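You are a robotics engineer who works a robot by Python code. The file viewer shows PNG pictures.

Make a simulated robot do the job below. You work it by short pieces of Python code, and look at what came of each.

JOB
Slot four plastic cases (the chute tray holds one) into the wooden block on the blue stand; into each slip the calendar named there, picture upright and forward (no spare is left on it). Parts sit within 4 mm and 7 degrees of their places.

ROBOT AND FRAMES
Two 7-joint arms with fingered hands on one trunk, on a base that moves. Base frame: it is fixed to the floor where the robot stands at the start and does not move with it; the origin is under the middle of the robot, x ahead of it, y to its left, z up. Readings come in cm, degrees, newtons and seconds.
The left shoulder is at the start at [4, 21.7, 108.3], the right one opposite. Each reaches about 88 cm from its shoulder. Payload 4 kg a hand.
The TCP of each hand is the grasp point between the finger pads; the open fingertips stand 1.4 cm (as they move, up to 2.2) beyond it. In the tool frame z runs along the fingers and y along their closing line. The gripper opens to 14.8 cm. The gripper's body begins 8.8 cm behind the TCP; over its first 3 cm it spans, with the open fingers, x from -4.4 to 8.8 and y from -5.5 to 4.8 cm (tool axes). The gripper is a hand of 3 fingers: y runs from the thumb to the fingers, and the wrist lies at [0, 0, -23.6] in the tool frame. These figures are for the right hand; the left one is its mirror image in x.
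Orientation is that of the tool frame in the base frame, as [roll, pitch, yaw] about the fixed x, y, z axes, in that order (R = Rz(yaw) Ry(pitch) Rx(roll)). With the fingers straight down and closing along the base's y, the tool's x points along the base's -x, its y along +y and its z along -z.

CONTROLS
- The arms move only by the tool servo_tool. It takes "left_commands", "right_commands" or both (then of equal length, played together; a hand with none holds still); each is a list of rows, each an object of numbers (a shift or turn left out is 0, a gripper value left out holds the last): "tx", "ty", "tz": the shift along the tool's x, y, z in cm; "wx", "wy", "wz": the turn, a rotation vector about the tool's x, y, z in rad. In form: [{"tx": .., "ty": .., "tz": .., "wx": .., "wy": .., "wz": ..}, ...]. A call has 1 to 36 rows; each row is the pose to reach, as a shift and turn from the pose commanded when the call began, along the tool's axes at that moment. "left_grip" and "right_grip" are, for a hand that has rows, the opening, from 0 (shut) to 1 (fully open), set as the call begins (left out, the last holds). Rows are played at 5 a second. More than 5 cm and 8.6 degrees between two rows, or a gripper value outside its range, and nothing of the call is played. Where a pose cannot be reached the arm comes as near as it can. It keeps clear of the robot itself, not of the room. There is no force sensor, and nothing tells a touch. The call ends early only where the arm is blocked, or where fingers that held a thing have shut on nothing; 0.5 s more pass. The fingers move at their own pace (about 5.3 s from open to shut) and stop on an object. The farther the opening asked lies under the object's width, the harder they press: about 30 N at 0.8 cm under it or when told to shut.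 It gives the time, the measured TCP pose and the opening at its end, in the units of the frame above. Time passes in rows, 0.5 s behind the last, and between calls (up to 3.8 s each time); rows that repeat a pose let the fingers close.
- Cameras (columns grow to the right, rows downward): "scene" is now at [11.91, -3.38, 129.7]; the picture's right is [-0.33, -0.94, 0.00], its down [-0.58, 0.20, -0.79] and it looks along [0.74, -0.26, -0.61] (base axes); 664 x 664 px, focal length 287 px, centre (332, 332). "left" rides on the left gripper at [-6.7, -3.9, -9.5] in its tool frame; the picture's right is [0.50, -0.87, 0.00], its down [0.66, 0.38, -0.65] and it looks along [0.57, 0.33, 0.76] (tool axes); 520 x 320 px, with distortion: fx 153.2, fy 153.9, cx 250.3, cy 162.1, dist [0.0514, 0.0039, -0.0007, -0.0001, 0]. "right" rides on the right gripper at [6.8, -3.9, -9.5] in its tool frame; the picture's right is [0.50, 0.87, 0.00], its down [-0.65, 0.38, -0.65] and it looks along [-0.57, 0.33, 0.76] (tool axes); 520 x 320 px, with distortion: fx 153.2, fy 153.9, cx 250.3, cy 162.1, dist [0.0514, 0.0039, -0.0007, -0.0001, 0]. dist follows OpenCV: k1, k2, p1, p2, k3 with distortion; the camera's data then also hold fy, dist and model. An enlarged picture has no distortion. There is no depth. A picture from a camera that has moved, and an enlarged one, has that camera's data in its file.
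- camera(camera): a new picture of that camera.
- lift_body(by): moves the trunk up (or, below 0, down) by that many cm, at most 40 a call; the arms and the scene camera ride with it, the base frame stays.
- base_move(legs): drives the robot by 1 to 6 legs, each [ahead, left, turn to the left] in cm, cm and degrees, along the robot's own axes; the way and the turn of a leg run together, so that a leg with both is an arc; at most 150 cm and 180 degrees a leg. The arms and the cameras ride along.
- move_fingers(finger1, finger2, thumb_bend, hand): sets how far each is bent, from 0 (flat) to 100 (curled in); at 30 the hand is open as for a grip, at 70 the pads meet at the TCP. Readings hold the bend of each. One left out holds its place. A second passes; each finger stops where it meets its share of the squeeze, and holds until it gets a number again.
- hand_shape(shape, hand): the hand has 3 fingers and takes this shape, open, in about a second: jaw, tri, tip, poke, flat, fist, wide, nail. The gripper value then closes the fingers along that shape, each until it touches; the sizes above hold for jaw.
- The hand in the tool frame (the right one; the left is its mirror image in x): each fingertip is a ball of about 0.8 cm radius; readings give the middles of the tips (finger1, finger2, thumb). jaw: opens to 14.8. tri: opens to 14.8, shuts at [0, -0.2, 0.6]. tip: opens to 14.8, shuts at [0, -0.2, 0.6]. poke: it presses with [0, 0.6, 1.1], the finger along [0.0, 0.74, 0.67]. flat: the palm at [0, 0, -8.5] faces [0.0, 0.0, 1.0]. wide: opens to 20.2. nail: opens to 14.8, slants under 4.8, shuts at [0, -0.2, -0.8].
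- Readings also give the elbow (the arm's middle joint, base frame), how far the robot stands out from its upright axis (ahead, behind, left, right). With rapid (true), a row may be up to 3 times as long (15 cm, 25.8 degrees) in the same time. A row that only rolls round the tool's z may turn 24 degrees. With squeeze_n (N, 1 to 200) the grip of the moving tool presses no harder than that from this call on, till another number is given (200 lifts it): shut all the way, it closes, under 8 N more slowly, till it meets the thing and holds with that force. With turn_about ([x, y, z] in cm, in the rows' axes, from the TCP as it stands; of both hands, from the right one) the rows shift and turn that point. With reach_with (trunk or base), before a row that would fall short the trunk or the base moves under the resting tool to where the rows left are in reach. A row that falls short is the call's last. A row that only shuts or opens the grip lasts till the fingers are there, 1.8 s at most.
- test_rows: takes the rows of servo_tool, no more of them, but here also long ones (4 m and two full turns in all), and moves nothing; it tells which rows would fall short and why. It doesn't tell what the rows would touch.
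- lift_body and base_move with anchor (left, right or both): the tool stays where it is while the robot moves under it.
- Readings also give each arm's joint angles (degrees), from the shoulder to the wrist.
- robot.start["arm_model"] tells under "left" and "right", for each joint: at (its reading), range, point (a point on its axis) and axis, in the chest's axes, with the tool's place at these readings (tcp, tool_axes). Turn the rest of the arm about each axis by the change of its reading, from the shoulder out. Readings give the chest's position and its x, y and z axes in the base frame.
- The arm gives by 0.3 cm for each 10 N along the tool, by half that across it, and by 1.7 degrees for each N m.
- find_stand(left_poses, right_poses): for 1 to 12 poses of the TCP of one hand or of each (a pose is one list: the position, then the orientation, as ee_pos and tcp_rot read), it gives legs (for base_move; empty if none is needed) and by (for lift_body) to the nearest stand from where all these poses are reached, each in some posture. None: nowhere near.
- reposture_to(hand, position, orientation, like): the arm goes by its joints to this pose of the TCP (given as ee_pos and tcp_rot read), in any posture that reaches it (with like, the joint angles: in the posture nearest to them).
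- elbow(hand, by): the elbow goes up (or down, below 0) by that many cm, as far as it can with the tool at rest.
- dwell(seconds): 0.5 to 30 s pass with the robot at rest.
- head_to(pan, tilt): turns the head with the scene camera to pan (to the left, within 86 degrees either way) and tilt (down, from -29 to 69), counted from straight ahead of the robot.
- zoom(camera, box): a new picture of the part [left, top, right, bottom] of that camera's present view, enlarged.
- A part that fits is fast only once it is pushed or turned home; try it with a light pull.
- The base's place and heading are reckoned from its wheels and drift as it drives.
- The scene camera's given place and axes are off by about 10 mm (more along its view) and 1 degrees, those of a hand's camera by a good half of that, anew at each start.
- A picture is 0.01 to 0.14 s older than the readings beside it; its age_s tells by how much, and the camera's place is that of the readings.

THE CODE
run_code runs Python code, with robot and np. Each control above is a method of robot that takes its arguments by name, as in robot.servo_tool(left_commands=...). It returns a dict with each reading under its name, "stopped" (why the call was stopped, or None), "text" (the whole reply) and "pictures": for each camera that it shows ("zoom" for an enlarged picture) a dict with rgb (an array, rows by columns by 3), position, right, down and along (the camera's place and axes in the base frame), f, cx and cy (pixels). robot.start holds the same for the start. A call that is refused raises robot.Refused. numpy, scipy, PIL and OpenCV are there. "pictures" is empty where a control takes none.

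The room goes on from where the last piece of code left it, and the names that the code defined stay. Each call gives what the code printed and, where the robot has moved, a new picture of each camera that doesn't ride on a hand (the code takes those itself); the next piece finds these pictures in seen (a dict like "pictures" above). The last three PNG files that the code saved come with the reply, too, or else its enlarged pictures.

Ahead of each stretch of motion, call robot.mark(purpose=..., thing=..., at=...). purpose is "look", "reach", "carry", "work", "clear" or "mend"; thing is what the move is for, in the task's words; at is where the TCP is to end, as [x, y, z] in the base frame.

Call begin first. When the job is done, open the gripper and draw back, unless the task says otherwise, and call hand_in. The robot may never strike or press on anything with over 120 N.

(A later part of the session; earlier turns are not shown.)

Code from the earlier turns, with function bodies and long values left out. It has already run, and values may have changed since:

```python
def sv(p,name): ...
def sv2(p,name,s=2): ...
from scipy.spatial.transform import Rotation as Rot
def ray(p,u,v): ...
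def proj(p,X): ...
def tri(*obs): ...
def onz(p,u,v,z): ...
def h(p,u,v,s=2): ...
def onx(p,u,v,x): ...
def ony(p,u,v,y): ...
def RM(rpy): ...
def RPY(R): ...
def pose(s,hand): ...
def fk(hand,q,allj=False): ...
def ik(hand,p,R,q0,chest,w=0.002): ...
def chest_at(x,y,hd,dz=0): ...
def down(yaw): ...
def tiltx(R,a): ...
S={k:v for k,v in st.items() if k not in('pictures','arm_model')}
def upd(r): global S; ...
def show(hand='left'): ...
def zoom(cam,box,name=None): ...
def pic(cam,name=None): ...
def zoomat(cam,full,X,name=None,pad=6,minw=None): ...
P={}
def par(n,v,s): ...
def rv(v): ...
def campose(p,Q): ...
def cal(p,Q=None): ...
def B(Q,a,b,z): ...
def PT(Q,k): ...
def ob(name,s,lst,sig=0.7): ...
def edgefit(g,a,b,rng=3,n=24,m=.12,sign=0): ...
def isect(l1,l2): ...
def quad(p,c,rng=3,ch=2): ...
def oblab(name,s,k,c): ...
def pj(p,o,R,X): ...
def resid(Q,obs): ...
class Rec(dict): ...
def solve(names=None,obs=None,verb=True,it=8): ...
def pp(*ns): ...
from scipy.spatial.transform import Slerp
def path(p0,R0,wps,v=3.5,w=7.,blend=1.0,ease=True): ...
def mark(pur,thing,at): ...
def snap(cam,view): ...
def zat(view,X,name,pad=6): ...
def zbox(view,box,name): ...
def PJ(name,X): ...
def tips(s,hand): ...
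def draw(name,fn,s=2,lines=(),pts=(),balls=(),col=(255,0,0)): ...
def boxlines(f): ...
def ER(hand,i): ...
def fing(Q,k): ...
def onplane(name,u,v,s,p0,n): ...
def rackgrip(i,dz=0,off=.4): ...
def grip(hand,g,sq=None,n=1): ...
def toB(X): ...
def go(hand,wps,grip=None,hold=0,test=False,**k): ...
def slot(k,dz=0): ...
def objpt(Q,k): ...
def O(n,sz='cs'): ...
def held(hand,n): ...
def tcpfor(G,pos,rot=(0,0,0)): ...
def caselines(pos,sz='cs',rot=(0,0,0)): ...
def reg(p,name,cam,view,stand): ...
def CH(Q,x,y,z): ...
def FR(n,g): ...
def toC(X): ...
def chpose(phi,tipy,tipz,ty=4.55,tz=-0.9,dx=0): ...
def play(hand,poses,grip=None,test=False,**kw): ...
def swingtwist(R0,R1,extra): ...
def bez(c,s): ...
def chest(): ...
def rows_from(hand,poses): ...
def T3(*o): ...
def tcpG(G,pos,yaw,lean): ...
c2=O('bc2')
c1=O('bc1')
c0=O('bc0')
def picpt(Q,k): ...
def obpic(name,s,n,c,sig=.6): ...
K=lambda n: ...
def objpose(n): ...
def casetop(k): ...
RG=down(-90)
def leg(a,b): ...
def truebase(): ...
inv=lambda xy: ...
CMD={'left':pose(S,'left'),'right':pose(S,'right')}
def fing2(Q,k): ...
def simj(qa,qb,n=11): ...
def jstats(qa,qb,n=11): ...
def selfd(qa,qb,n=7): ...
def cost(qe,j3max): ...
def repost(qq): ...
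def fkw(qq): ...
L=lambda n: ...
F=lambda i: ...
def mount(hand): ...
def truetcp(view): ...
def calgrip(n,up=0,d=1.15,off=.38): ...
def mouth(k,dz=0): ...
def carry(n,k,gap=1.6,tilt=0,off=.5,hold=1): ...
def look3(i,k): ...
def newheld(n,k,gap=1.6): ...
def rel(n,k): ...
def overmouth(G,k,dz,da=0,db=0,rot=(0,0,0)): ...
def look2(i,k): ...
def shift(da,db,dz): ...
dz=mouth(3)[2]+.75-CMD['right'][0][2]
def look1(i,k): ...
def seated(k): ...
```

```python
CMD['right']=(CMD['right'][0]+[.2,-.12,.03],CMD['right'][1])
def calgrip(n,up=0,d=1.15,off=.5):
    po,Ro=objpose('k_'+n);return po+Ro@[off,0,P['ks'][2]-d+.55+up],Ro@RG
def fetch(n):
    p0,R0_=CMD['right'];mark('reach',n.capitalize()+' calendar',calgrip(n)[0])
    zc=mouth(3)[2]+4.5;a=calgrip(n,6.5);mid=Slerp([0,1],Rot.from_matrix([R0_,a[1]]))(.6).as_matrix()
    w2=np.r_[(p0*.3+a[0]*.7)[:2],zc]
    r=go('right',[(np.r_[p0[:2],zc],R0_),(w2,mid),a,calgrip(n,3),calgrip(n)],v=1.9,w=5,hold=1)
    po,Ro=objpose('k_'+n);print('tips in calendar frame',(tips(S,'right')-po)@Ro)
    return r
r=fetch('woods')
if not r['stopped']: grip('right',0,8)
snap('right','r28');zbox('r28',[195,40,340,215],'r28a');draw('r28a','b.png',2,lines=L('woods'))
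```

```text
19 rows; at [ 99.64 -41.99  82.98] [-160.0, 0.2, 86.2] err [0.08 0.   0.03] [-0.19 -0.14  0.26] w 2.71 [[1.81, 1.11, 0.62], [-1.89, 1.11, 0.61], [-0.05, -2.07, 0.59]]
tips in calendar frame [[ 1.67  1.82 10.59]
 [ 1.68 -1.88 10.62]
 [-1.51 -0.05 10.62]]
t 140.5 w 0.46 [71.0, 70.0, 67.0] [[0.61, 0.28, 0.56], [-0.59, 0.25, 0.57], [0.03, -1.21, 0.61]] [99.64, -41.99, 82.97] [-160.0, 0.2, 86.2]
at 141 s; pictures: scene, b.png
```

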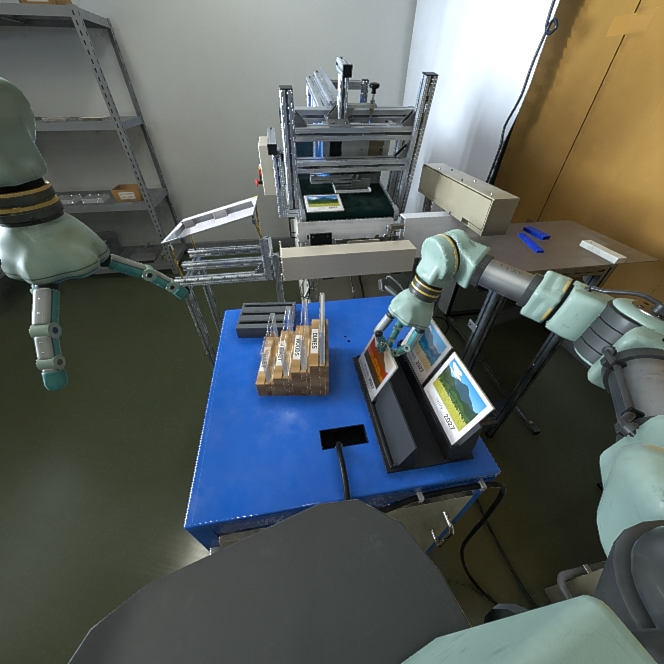

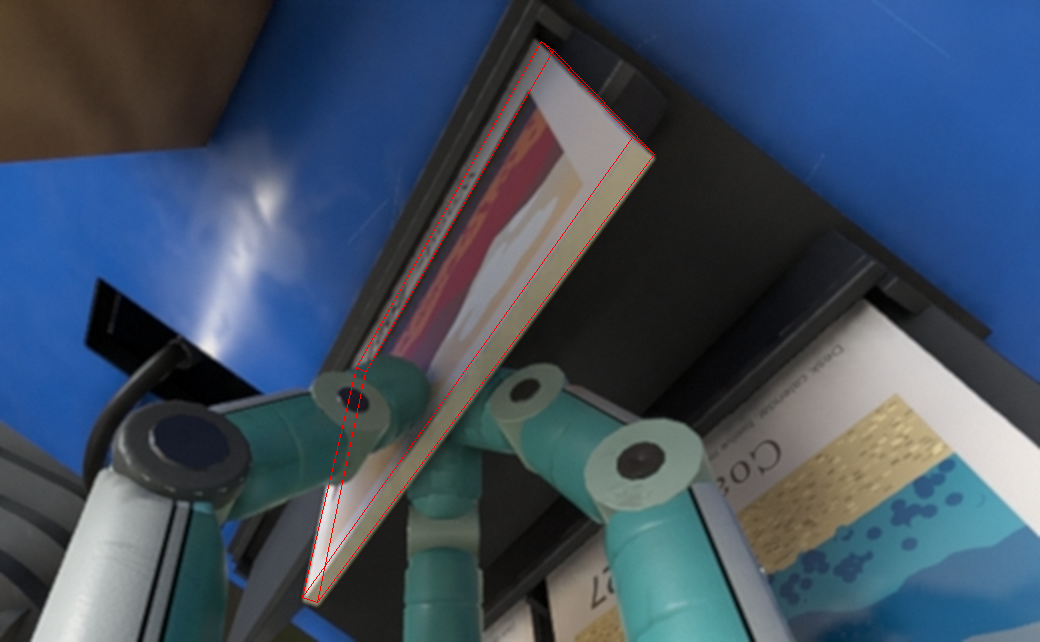

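```python
carry('woods',2,gap=1.0,off=.52);look2(29,2)
```

```text
20 rows; at [ 81.84 -34.87 100.93] [-180.0, 0.0, 77.8] err [-0.18 -0.07 -0.23] [ 0.    0.   -0.04] w 0.43 [[0.53, 0.22, 0.61], [-0.59, 0.36, 0.6], [0.03, -1.21, 0.61]]
at 145 s; pictures: scene, a.png, b.png, c.png
```

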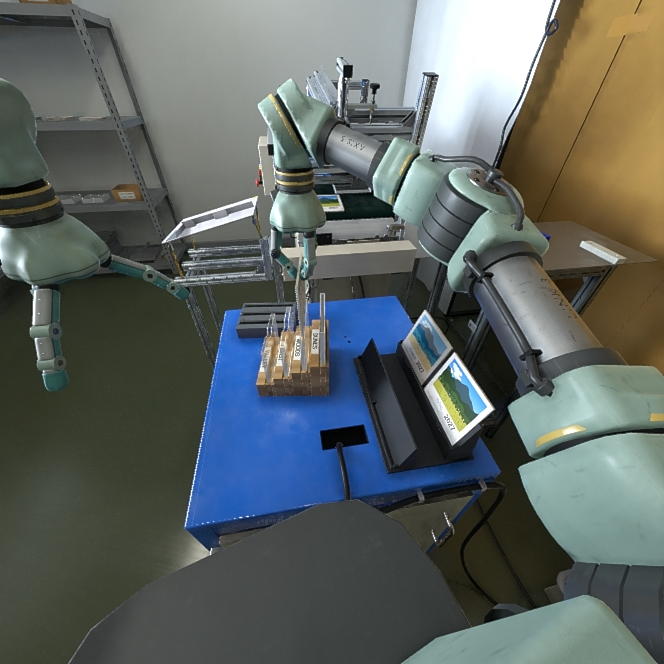

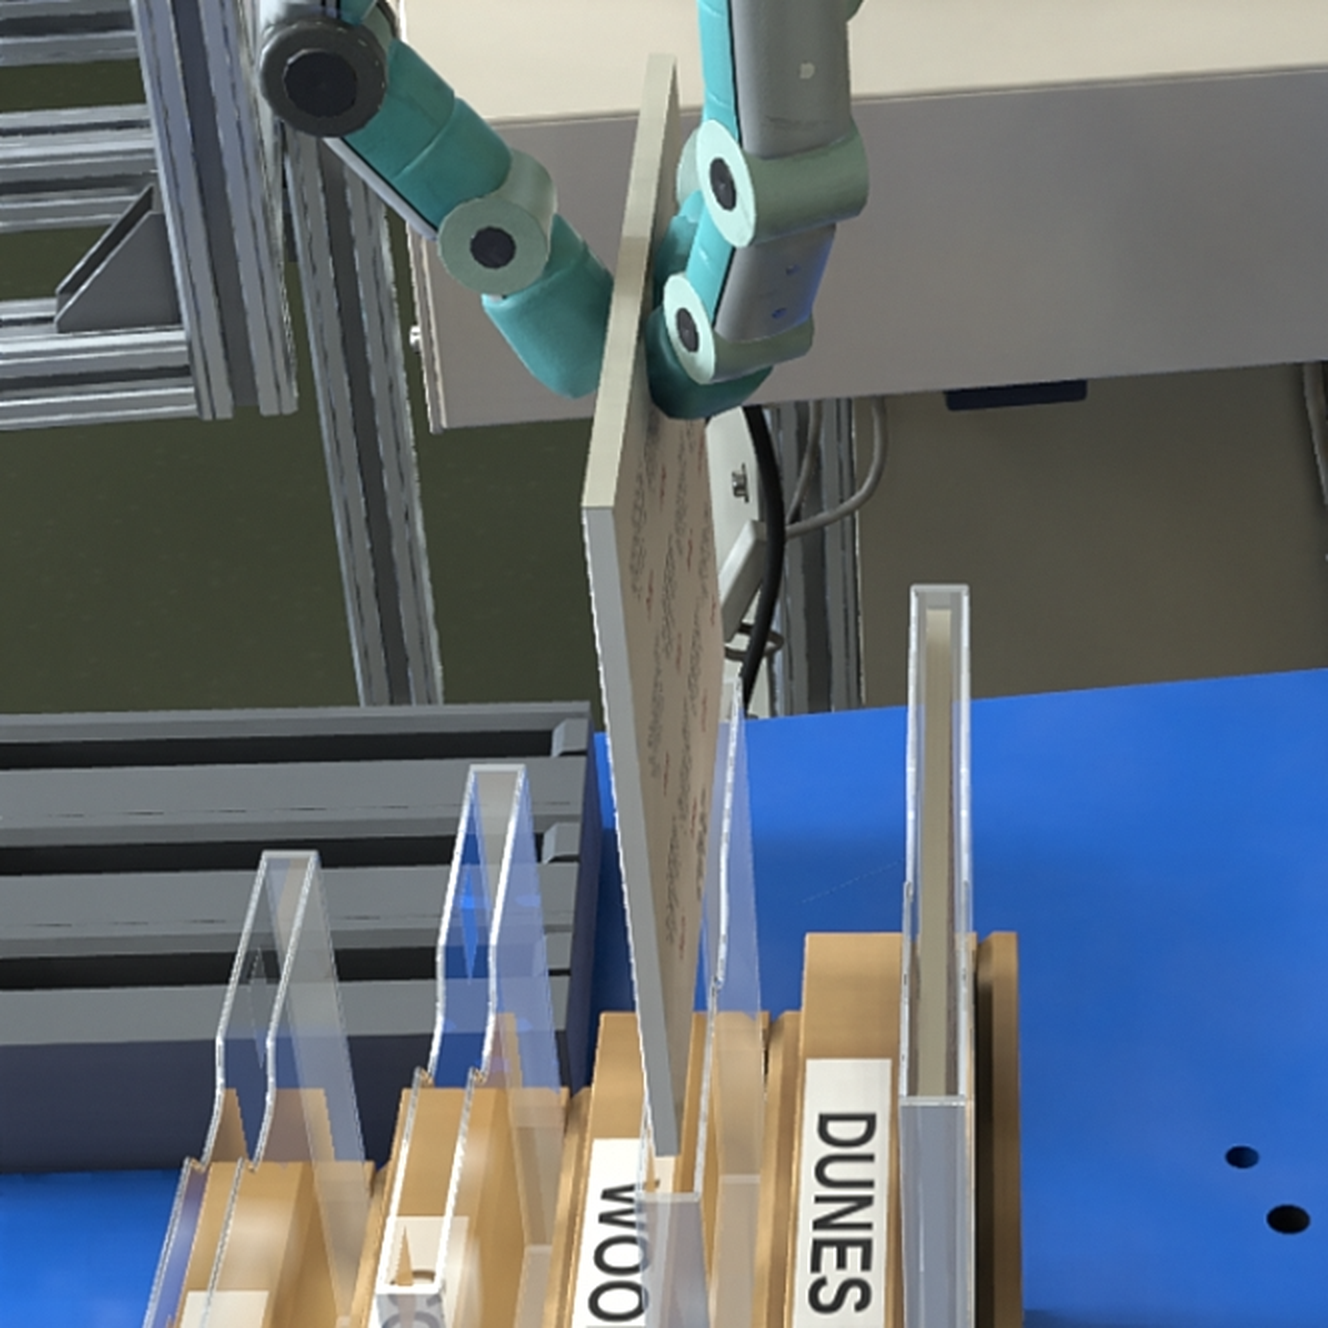

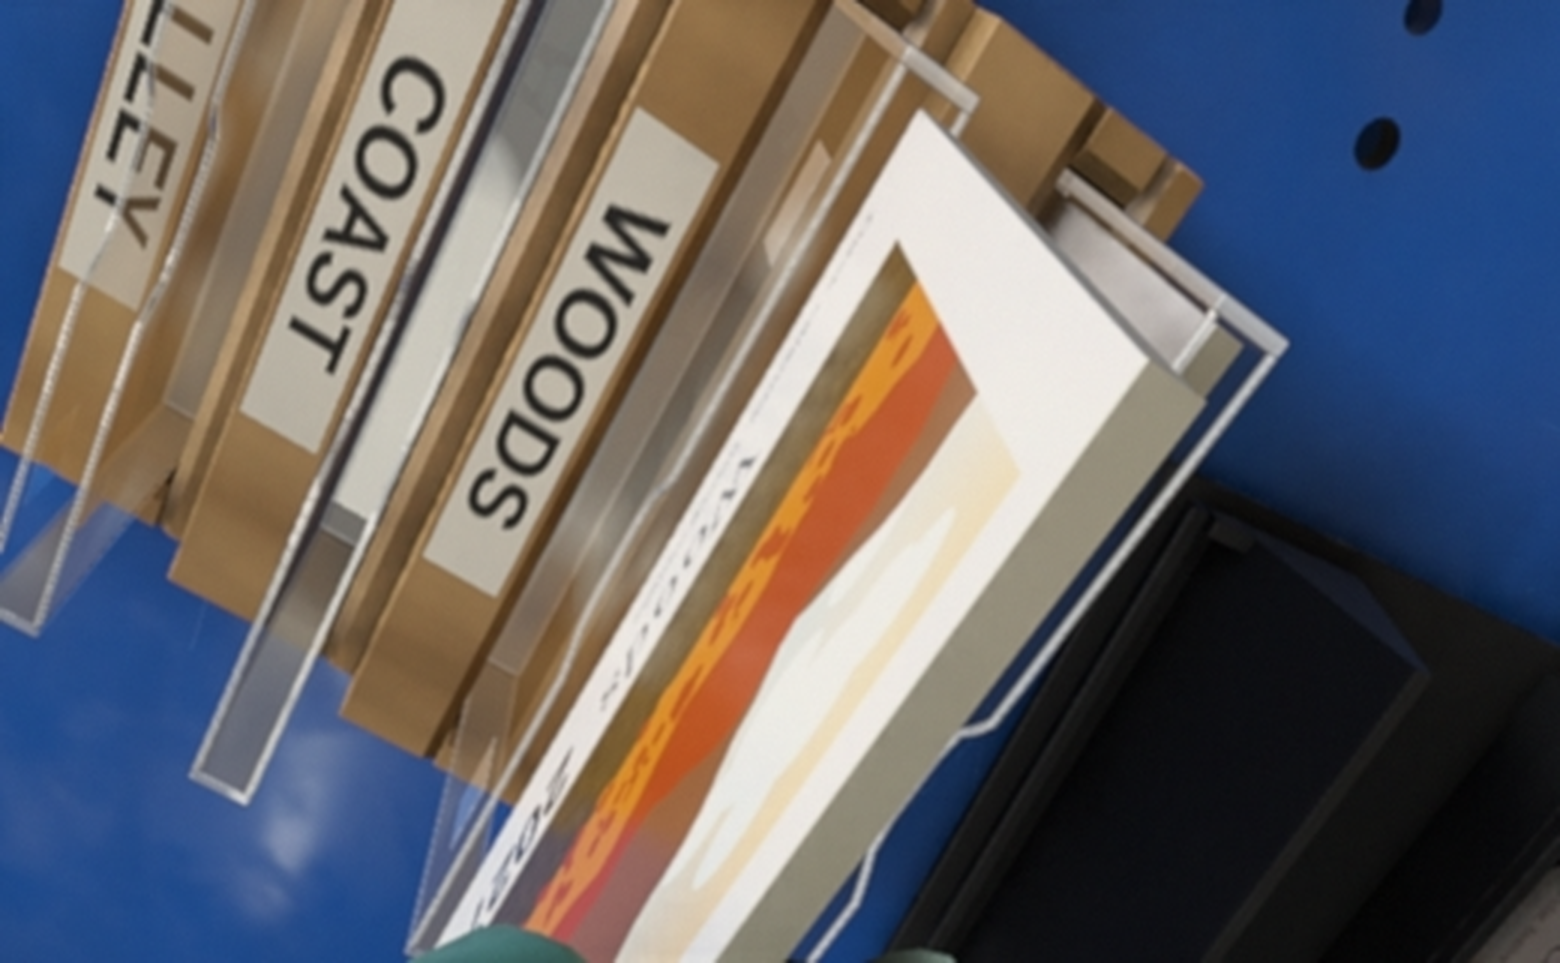

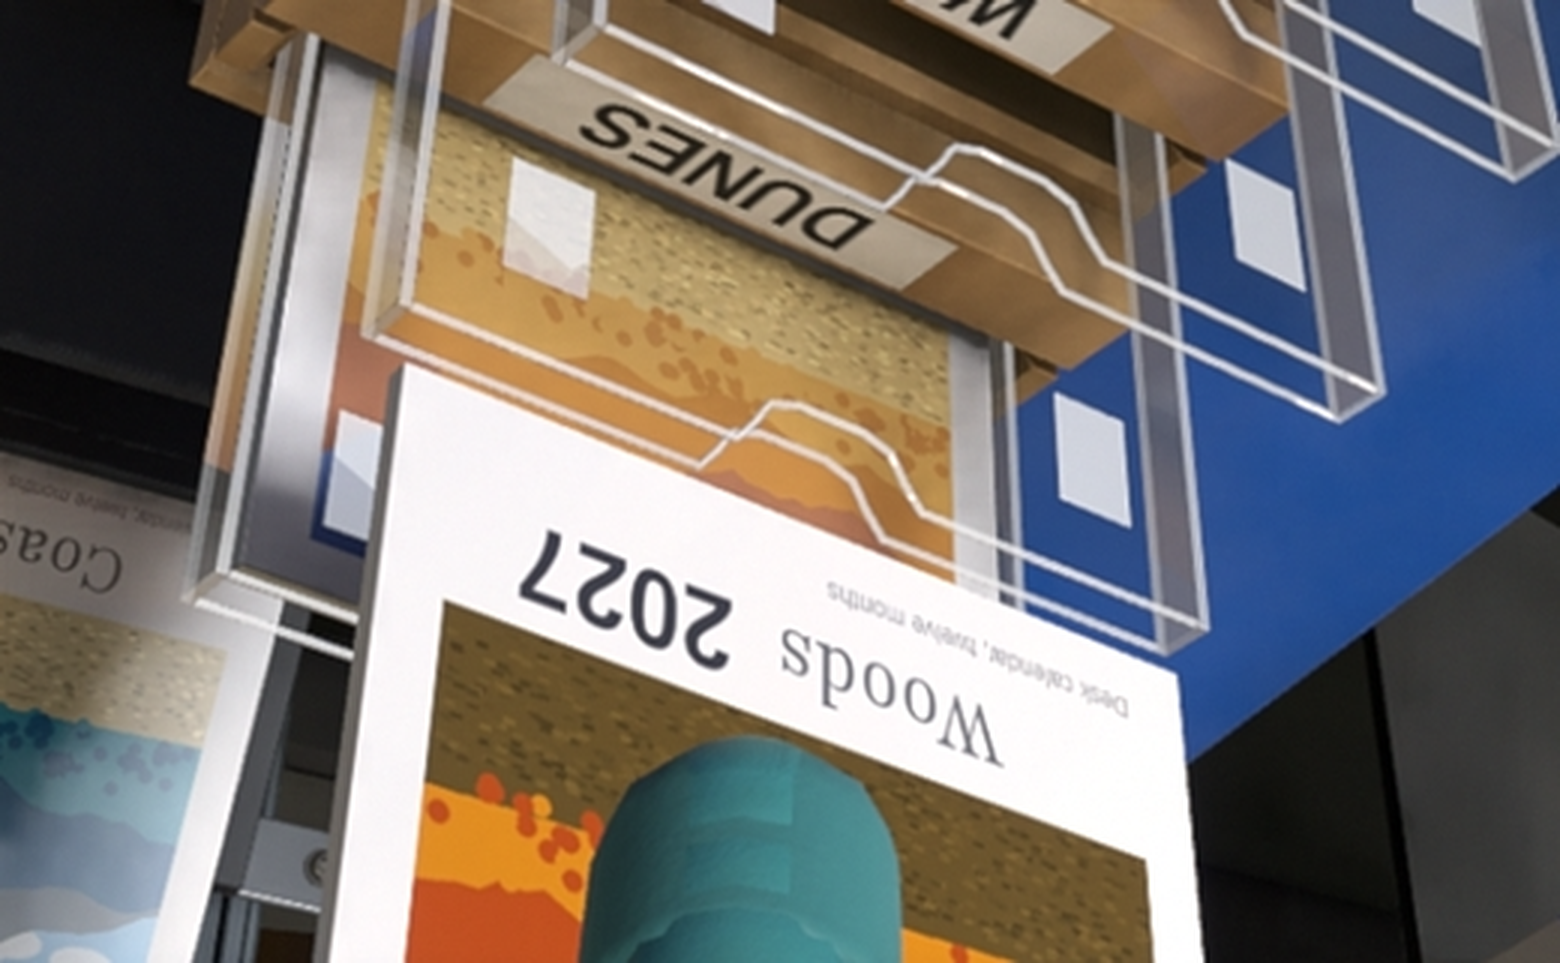

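```python
c=newheld('h29',2,.8)
ob('s29h',2,[(c(-1,1,1),650,53),(c(-1,-1,1),582,508),(c(1,-1,1),615,508),(c(-1,-1,0),652,1157),(c(1,-1,0),679,1157),(c2(1,1,1),742,676),(c2(-1,-1,1),636,1201),(c2(1,-1,1),701,1200),(c1(-1,1,1),471,765),(c1(1,1,1),526,764),(c0(-1,1,1),263,851),(c0(1,1,1),318,850),(c1(-1,-1,1),375,1294),(('step',3,1),806,934),(('back',1),1017,932)])
oblab('r29a',3,2,[720,162,497,598,422,558,638,104])
ob('r29a',3,[(c(-1,1,0),920,108),(c(-1,1,1),1151,358),(c(1,1,1),1208,402),(('line',c(-1,1,0),c(-1,-1,0)),436,948),(c2(1,1,1),982,100),(c2(-1,-1,1),402,950),(c1(-1,-1,1),187,775),(c1(1,-1,1),247,807),(('step',2,-1),341,714),(('step',1,-1),167,579),(('back',1),1204,184)],.8)
obpic('r29a',3,'h29',[(1023,474),None,None,(898,238)],1)
ob('l29a',3,[(c(-1,-1,0),403,362),(c(-1,1,0),1177,675),(c2(-1,1,1),1211,629),(c2(1,1,1),1163,657),(c2(1,-1,1),360,334),(c1(-1,1,1),1388,394),(c1(1,1,1),1339,424),(c1(1,-1,1),551,58),(('back',-1),190,83)],.8);obpic('l29a',3,'h29',[None,None,(443,599),(1147,859)],.8)
solve(verb=False);rel('h29',2);pp('v_r29','v_s29','v_l29')
```

```text
foot rel. mouth [ 0.02 -0.05  0.69] rot [ 0.34 -0.78 -0.21] ends [array([0.05, 6.76, 0.73]), array([-0.  , -6.86,  0.65])]
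v_r29 [-0.05 -0.05 -0.02  0.04  0.01  0.02] +- [0.04 0.04 0.04 0.06 0.07 0.07]
v_s29 [-0.05 -0.07  0.08  0.02 -0.03 -0.03] +- [0.05 0.05 0.05 0.05 0.05 0.07]
v_l29 [-0.07 -0.   -0.    0.01 -0.06 -0.  ] +- [0.05 0.05 0.05 0.07 0.07 0.07]
at 145 s; pictures: none, as the robot has not moved
```

```python
mark('work','slip the Woods calendar into its case',mouth(2,.75))
play('right',[shift(-.03,.04,z) for z in (-.25,-.6,-1.0,-1.5,-2.0)])
def lookl(i,k):
    snap('left','l%d'%i);snap('scene','s%d'%i);m=mouth(k);Rb=rv([0,0,P['blk'][2]])
    zat('l%d'%i,[m+Rb@[0,8,4],m+Rb@[0,-8,4],m+Rb@[-2,8,-3],m+Rb@[-2,-8,-3]],'l%da'%i,2);draw('l%da'%i,'c.png',2)
    zat('s%d'%i,[m+Rb@[0,7.5,12.5],m+Rb@[-3,-8,-3],m+Rb@[3,-8,-3]],'s%dh'%i,2);draw('s%dh'%i,'a.png',1)
lookl(30,2)
```

```text
5 rows; at [ 82.05 -34.78  99.16] [-180.0, 0.0, 77.9] err [ 0.06 -0.02 -0.  ] [0.   0.   0.06] w 0.43 [[0.53, 0.22, 0.61], [-0.59, 0.36, 0.6], [0.03, -1.21, 0.61]]
at 146 s; pictures: scene, c.png, a.png
```

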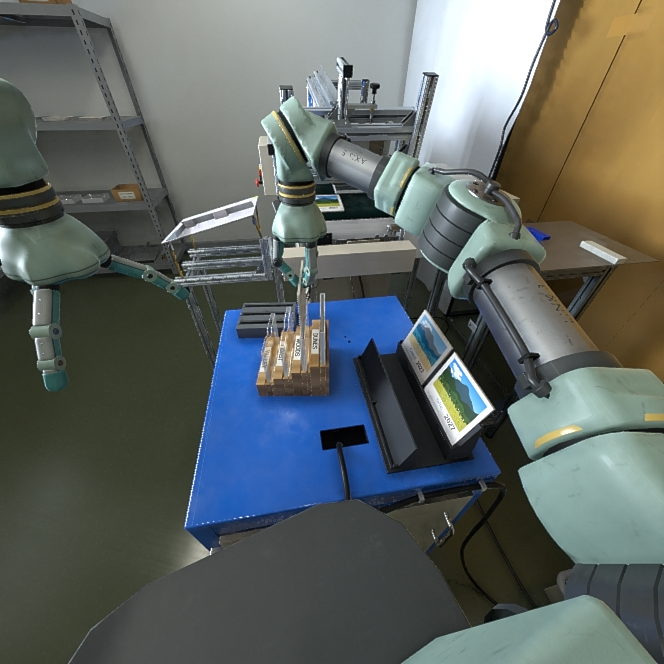

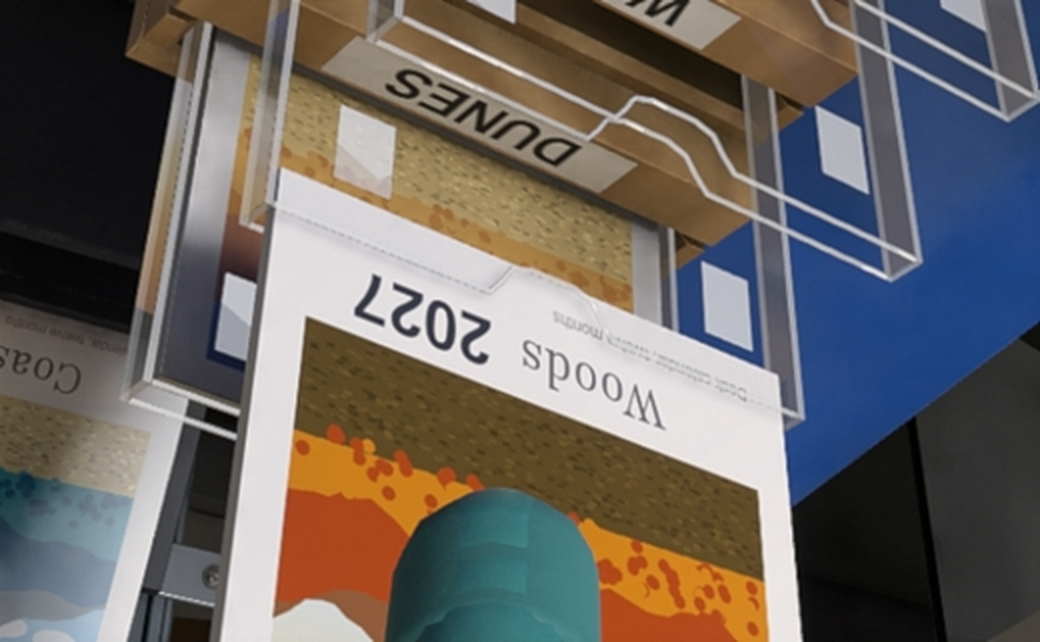

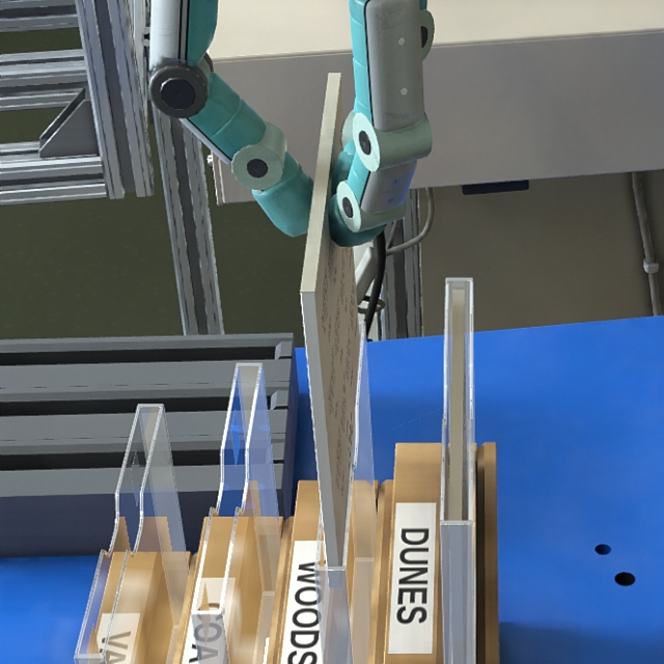

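```python
def finish(n,k,i,da=0,db=0):
    dz=mouth(k)[2]+.75-CMD['right'][0][2]
    r=go('right',[shift(da,db,dz)],v=1.2)
    if not r['stopped'] and abs(pose(S,'right')[0][2]-CMD['right'][0][2])<.4:
        mark('clear',n.capitalize()+' calendar',CMD['right'][0]+[0,0,3]);grip('right',0.135)
    look1(i,k);draw('l%da'%i,'c.png',2,lines=seated(k));draw('s%dh'%i,'a.png',2,lines=seated(k))
finish('woods',2,31,.0,.04)
```

```text
10 rows; at [ 82.01 -34.75  89.84] [-180.0, 0.0, 77.8] err [ 0.01 -0.03 -0.01] [ 0.    0.   -0.04] w 0.43 [[0.53, 0.22, 0.61], [-0.59, 0.36, 0.6], [0.03, -1.21, 0.61]]
t 149.6 w 1.92 [65.0, 65.0, 65.0] [[1.53, 0.93, 0.66], [-1.58, 0.96, 0.63], [-0.05, -1.76, 0.61]] [81.98, -34.71, 89.8] [-180.0, 0.0, 77.8]
at 150 s; pictures: scene, b.png, c.png, a.png
```

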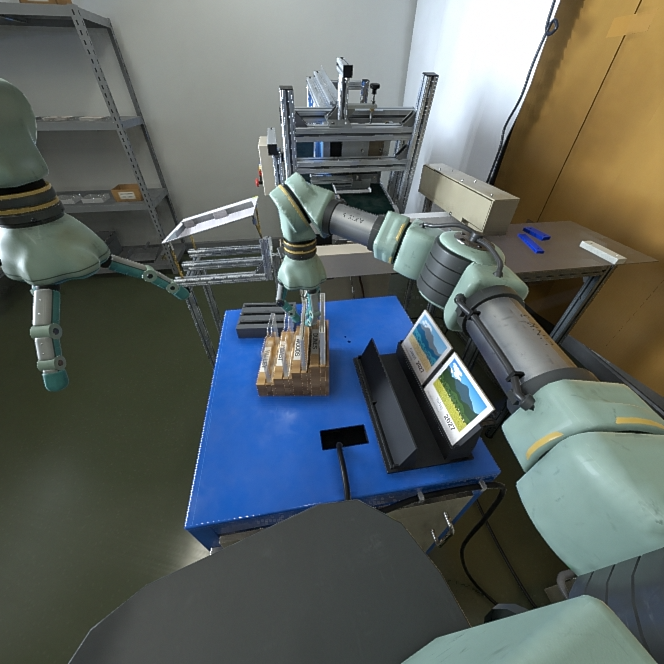

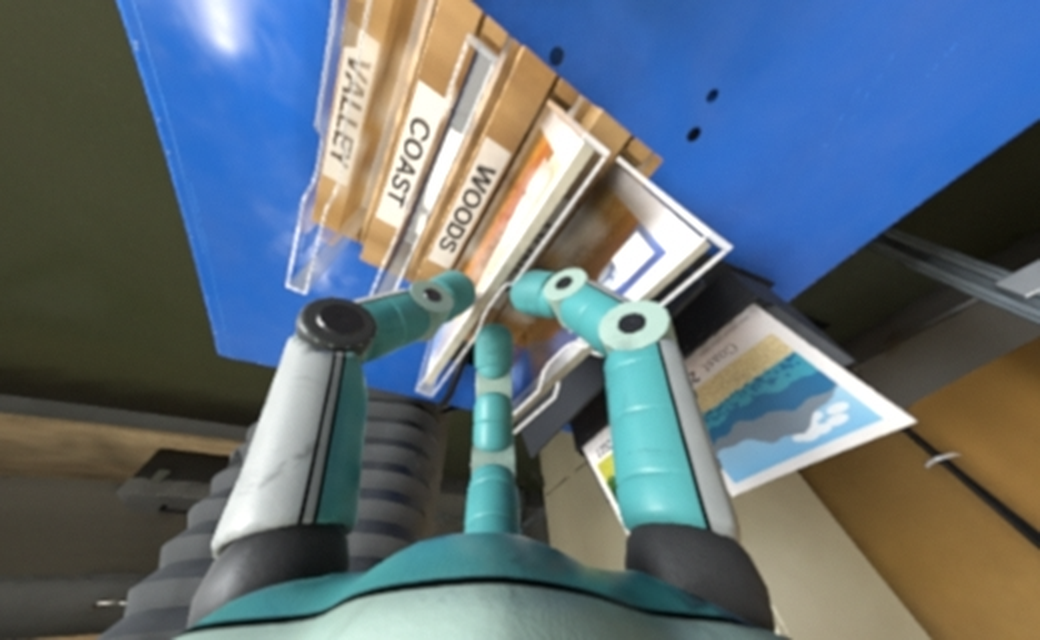

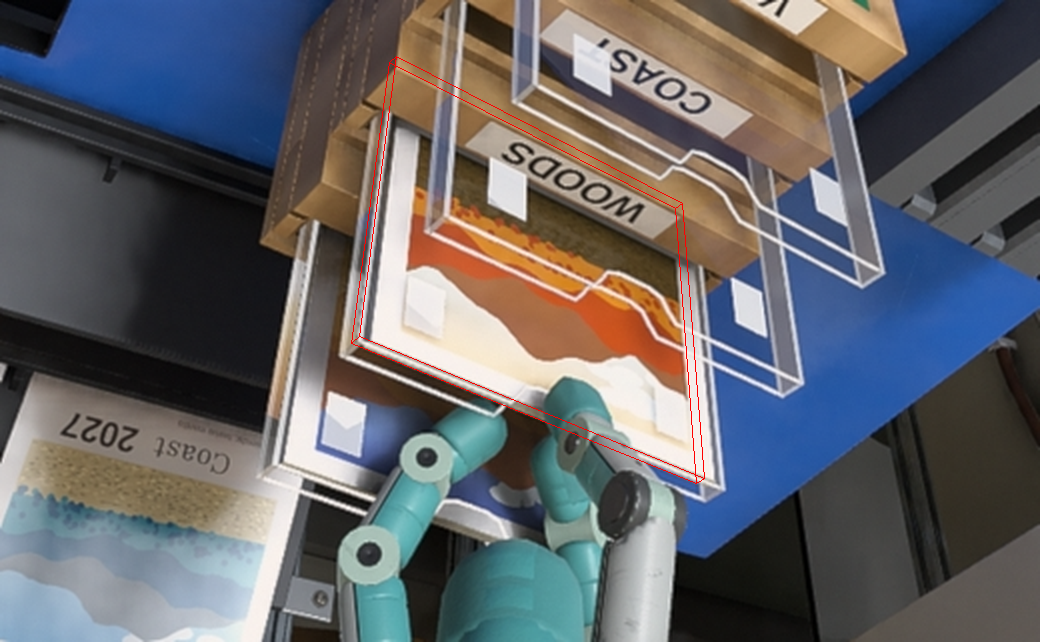

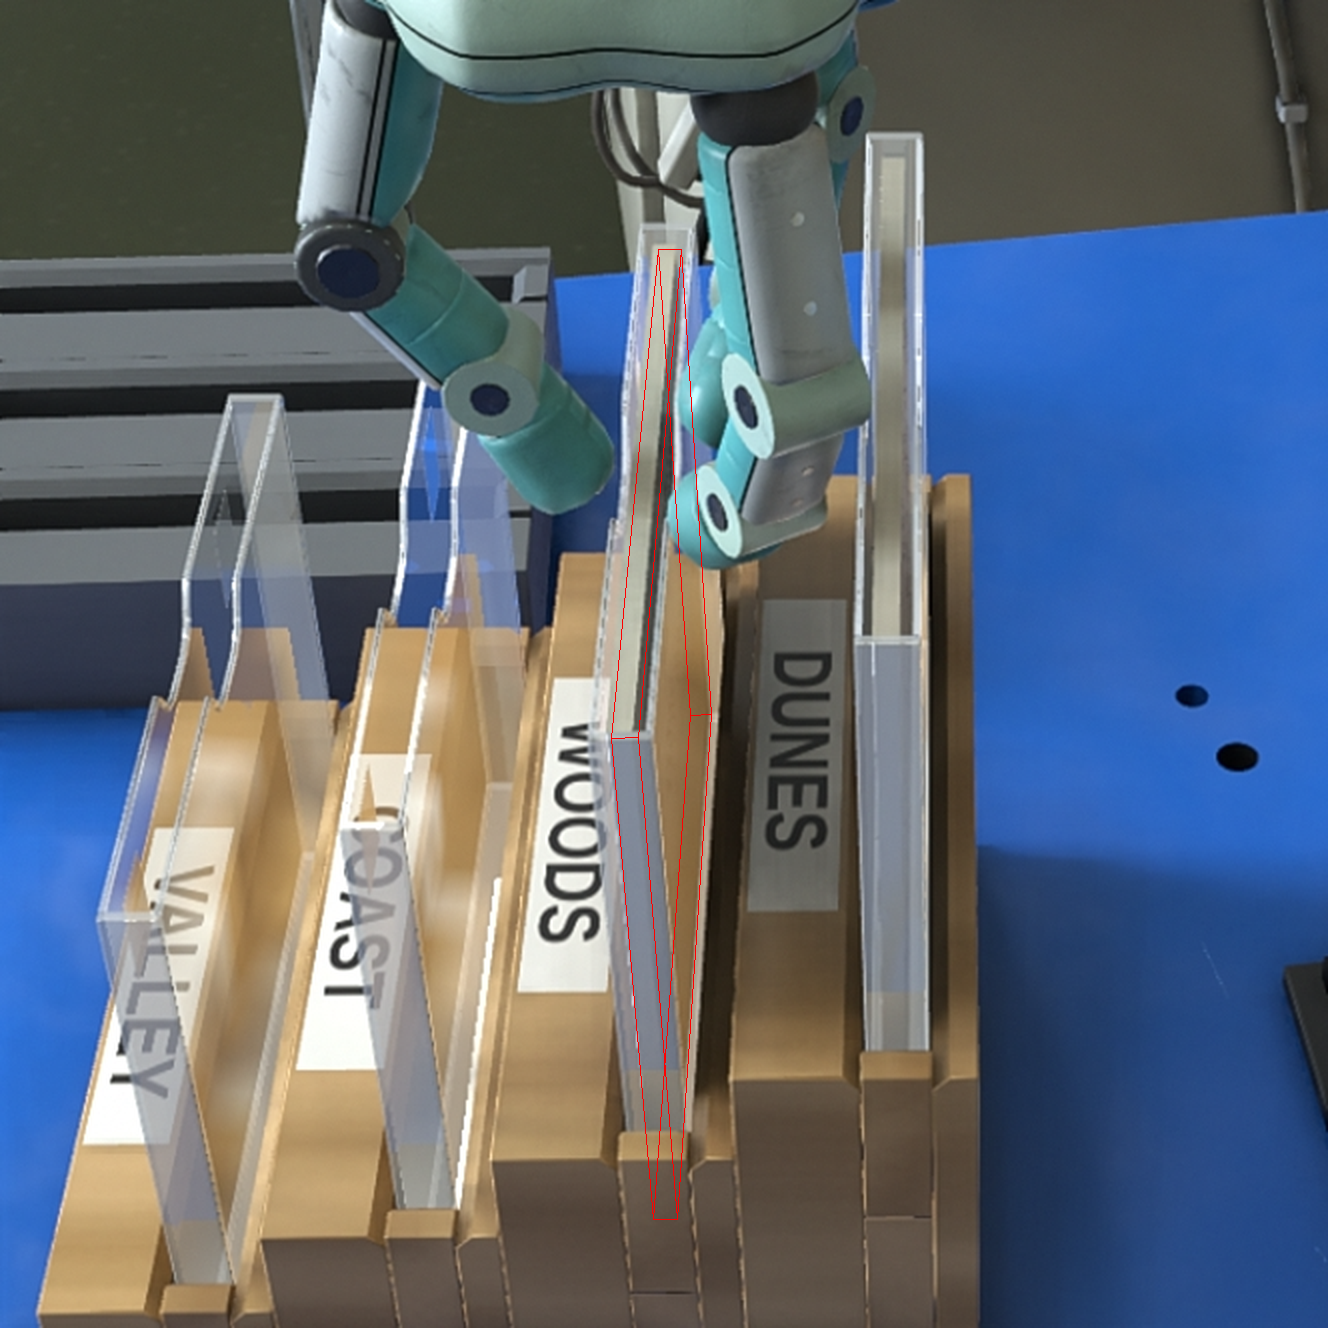

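```python
def fetch(n):
    p0,R0_=CMD['right'];mark('reach',n.capitalize()+' calendar',calgrip(n)[0])
    zc=mouth(3)[2]+4.5;a=calgrip(n,6.5);mid=Slerp([0,1],Rot.from_matrix([R0_,a[1]]))(.7).as_matrix()
    w2=np.r_[(p0*.3+a[0]*.7)[:2],zc+.5]
    r=go('right',[(np.r_[p0[:2],zc],R0_),(w2,mid),a,calgrip(n,3),calgrip(n)],v=2.0,w=5,hold=1,grip=0.19)
    po,Ro=objpose('k_'+n);t=(tips(S,'right')-po)@Ro;print('tips in calendar frame',t)
    return (not r['stopped']) and t[0,0]>1.1 and t[2,0]<-1.1
if fetch('coast'):
    grip('right',0,8)
    snap('right','r32');zbox('r32',[195,40,340,215],'r32a')
    if .3<S['right_grip_width']<.9: carry('coast',1,gap=1.0,off=.52);look2(33,1)
```

```text
26 rows; at [110.81 -42.92  86.94] [-159.7, -0.2, 86.2] err [ 0.06 -0.13  0.  ] [0.13 0.15 0.18] w 2.78 [[1.89, 1.14, 0.62], [-1.87, 1.09, 0.59], [-0.04, -2.2, 0.6]]
tips in calendar frame [[ 1.7   1.77 10.57]
 [ 1.66 -1.99 10.6 ]
 [-1.63 -0.17 10.6 ]]
t 157.0 w 0.46 [71.0, 70.0, 67.0] [[0.44, 0.33, 0.55], [-0.68, 0.28, 0.45], [-0.03, -1.3, 0.61]] [110.79, -42.92, 86.91] [-159.7, -0.2, 86.2]
25 rows; at [ 77.9  -33.89  99.  ] [-179.8, 0.0, 77.5] err [-0.06 -0.03 -0.15] [ 0.04  0.2  -0.01] w 0.41 [[0.44, 0.33, 0.55], [-0.69, 0.27, 0.55], [-0.03, -1.3, 0.61]]
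at 163 s; pictures: scene, a.png, b.png, c.png
```

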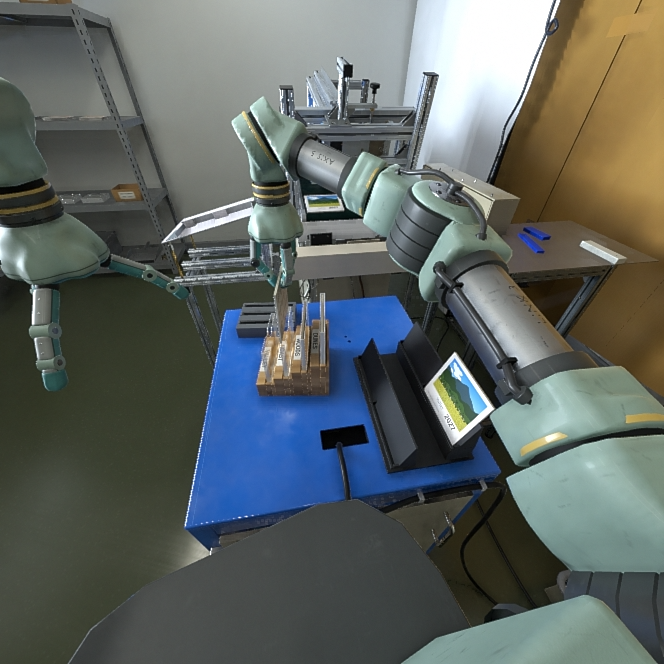

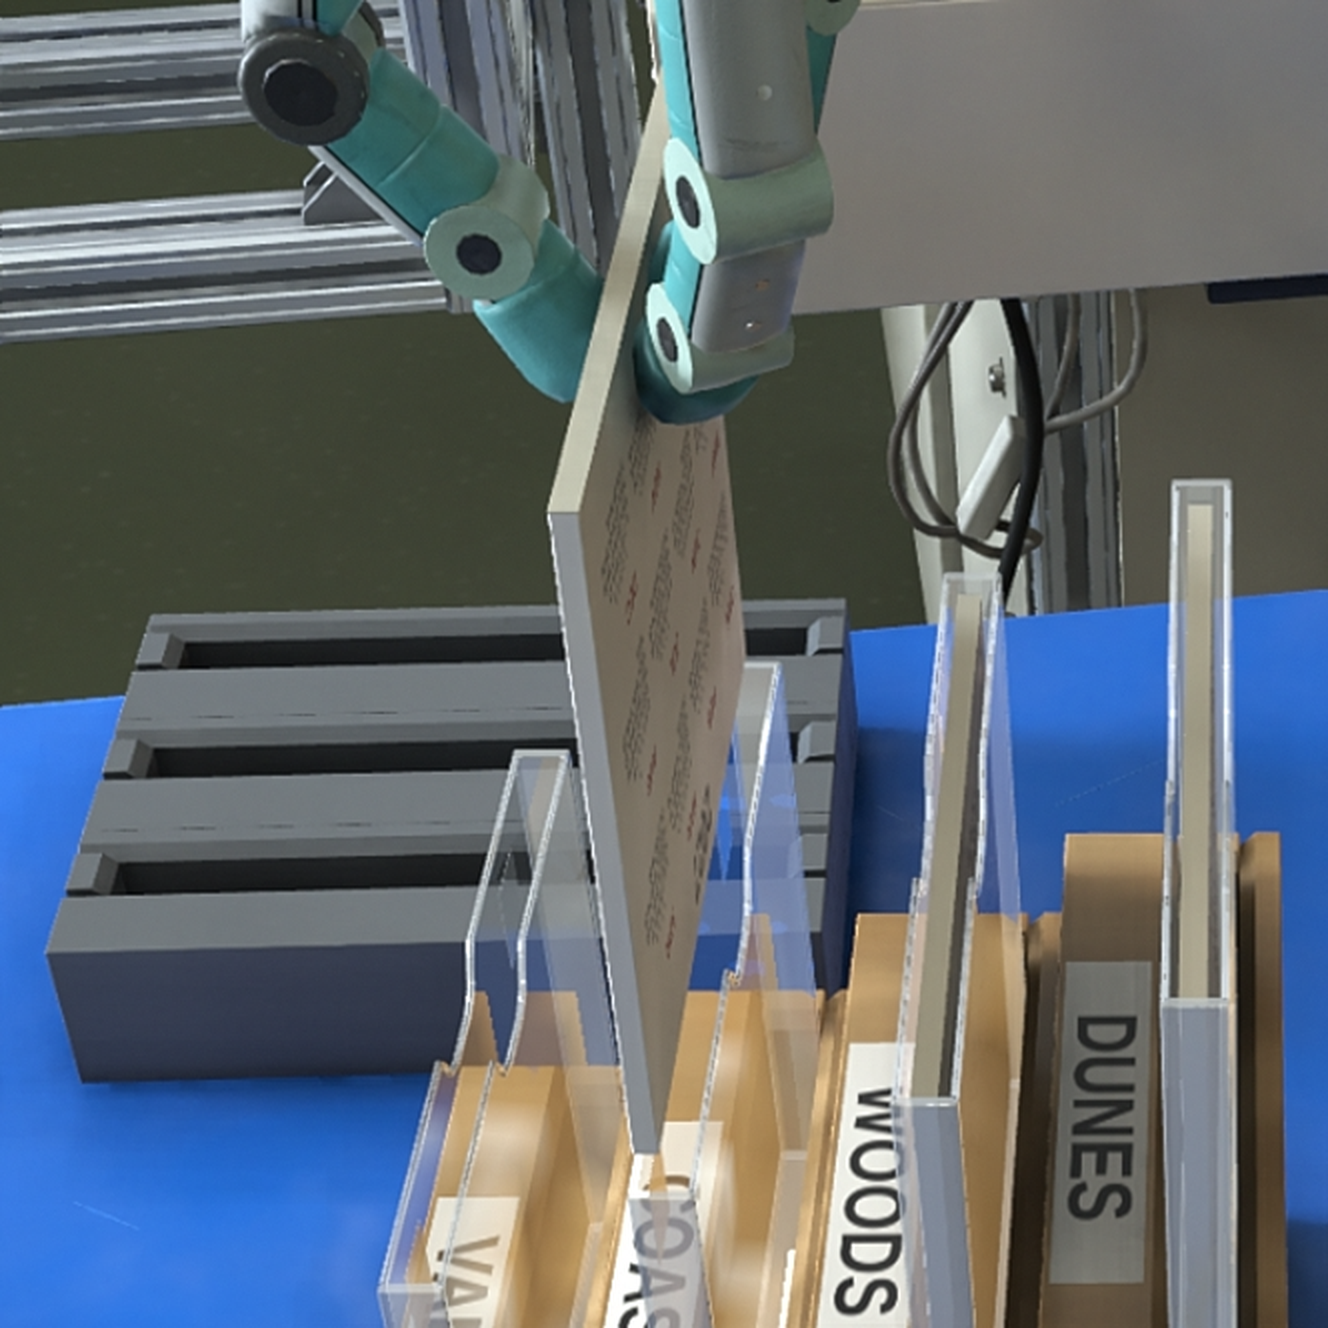

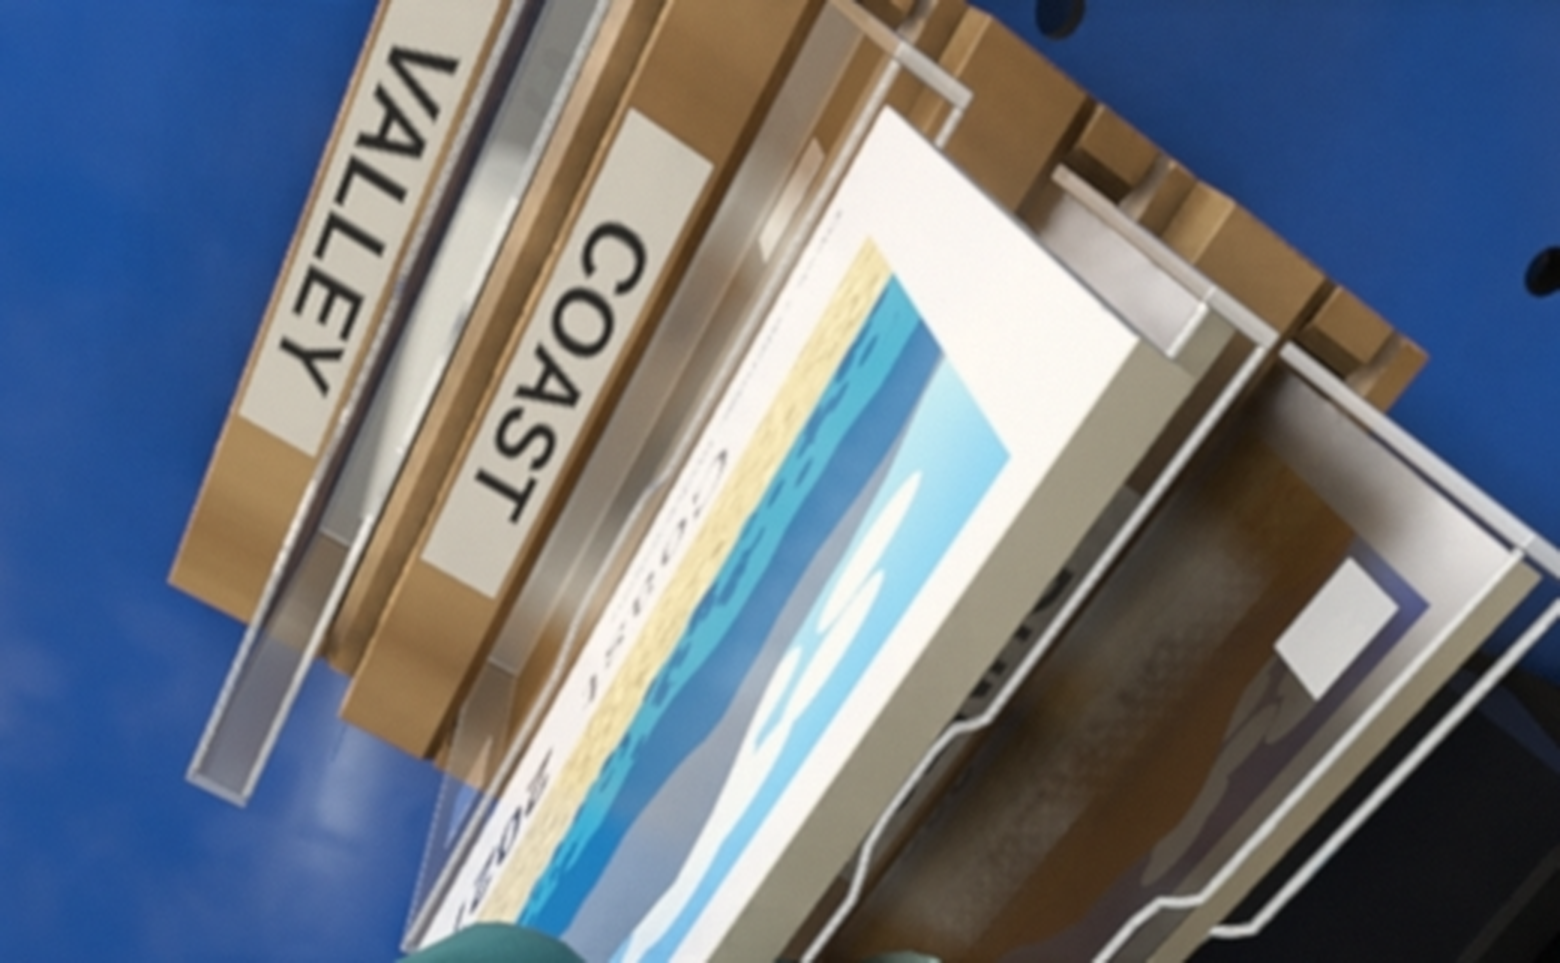

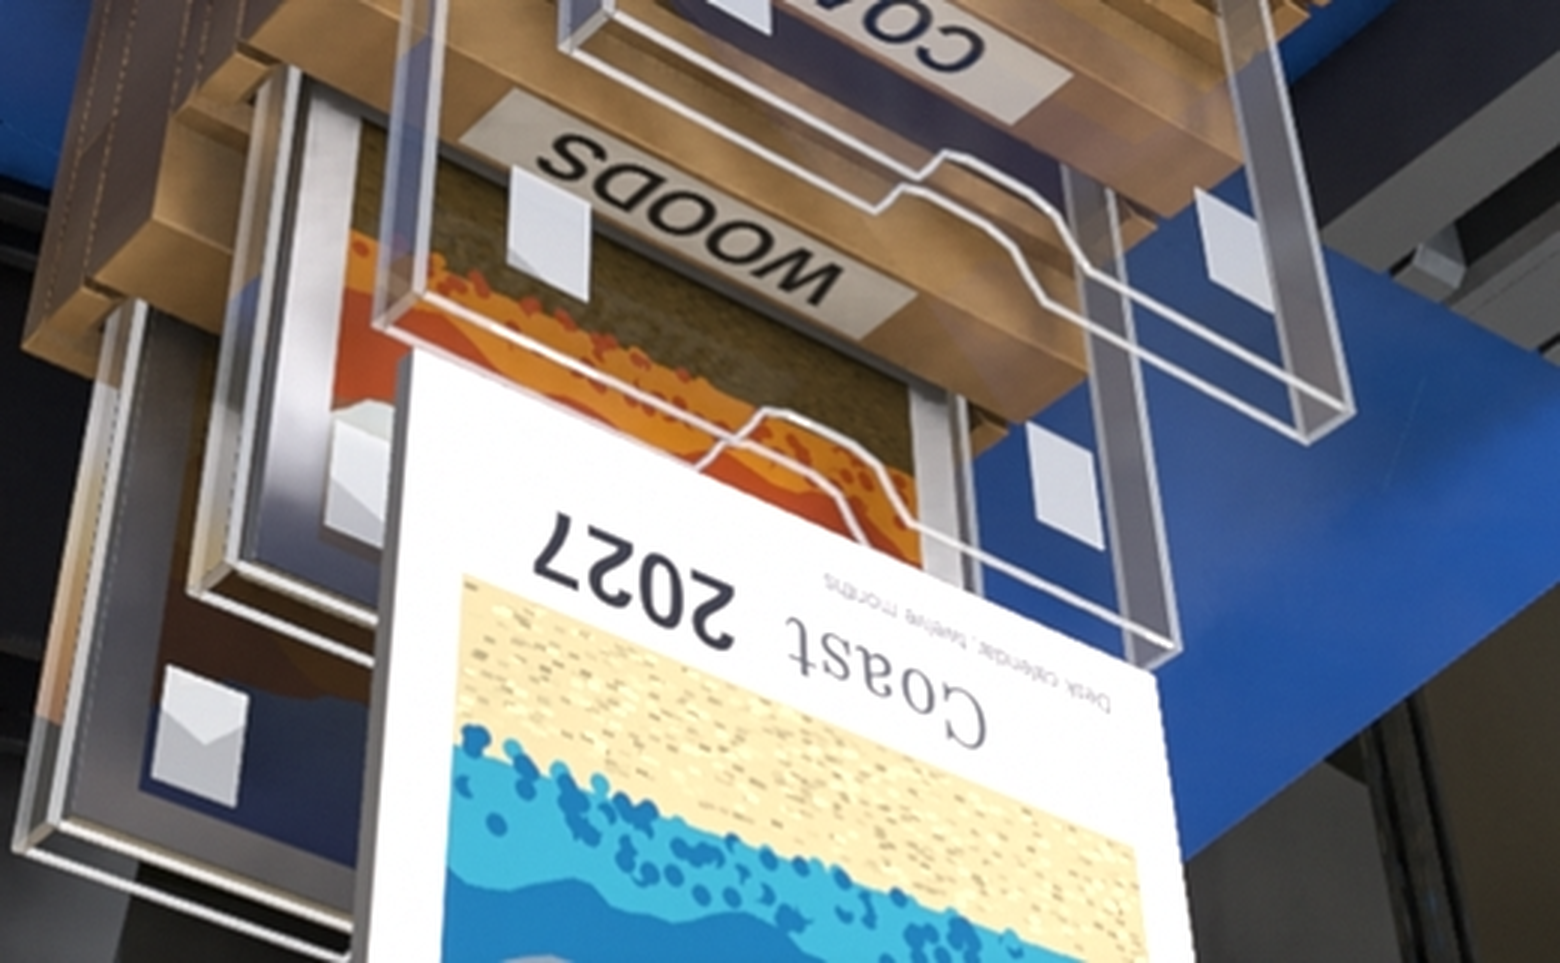

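```python
c=newheld('h33',1,.8)
ob('s33h',2,[(c(-1,-1,1),548,513),(c(1,-1,1),579,513),(c(-1,-1,0),633,1155),(c(1,-1,0),660,1154),(c1(1,1,1),781,662),(c1(1,-1,1),693,1198),(c0(-1,1,1),514,751),(c0(1,1,1),571,750),(c0(-1,-1,1),378,1291),(('step',3,1),1066,834),(('step',2,1),857,914),(('back',1),1279,832)])
oblab('r33a',3,1,[715,164,495,600,420,560,632,106])
ob('r33a',3,[(c(-1,1,0),887,104),(c(-1,1,1),1139,335),(c(1,1,1),1197,377),(('line',c(-1,1,0),c(-1,-1,0)),419,946),(c1(1,1,1),975,96),(c1(-1,-1,1),398,948),(c0(-1,-1,1),184,778),(c0(1,-1,1),245,809),(('step',1,-1),340,716),(('step',0,-1),166,581),(('back',1),1429,355)],.8)
obpic('r33a',3,'h33',[(1012,456),None,None,(871,233)],1)
ob('l33a',3,[(c(-1,-1,0),415,348),(c(-1,1,0),1156,676),(c1(-1,1,1),1183,649),(c1(1,-1,1),371,326),(c0(-1,1,1),1357,412),(c0(1,1,1),1307,446),(c0(1,-1,1),555,47),(('back',-1),21,347)],.8);obpic('l33a',3,'h33',[None,None,(463,572),(1135,851)],.8)
solve(verb=False);rel('h33',1)
```

```text
foot rel. mouth [-0.17 -0.19  0.71] rot [-0.66  0.48  0.09] ends [array([-0.18,  6.62,  0.63]), array([-0.15, -7.  ,  0.78])]
at 163 s; pictures: none, as the robot has not moved
```

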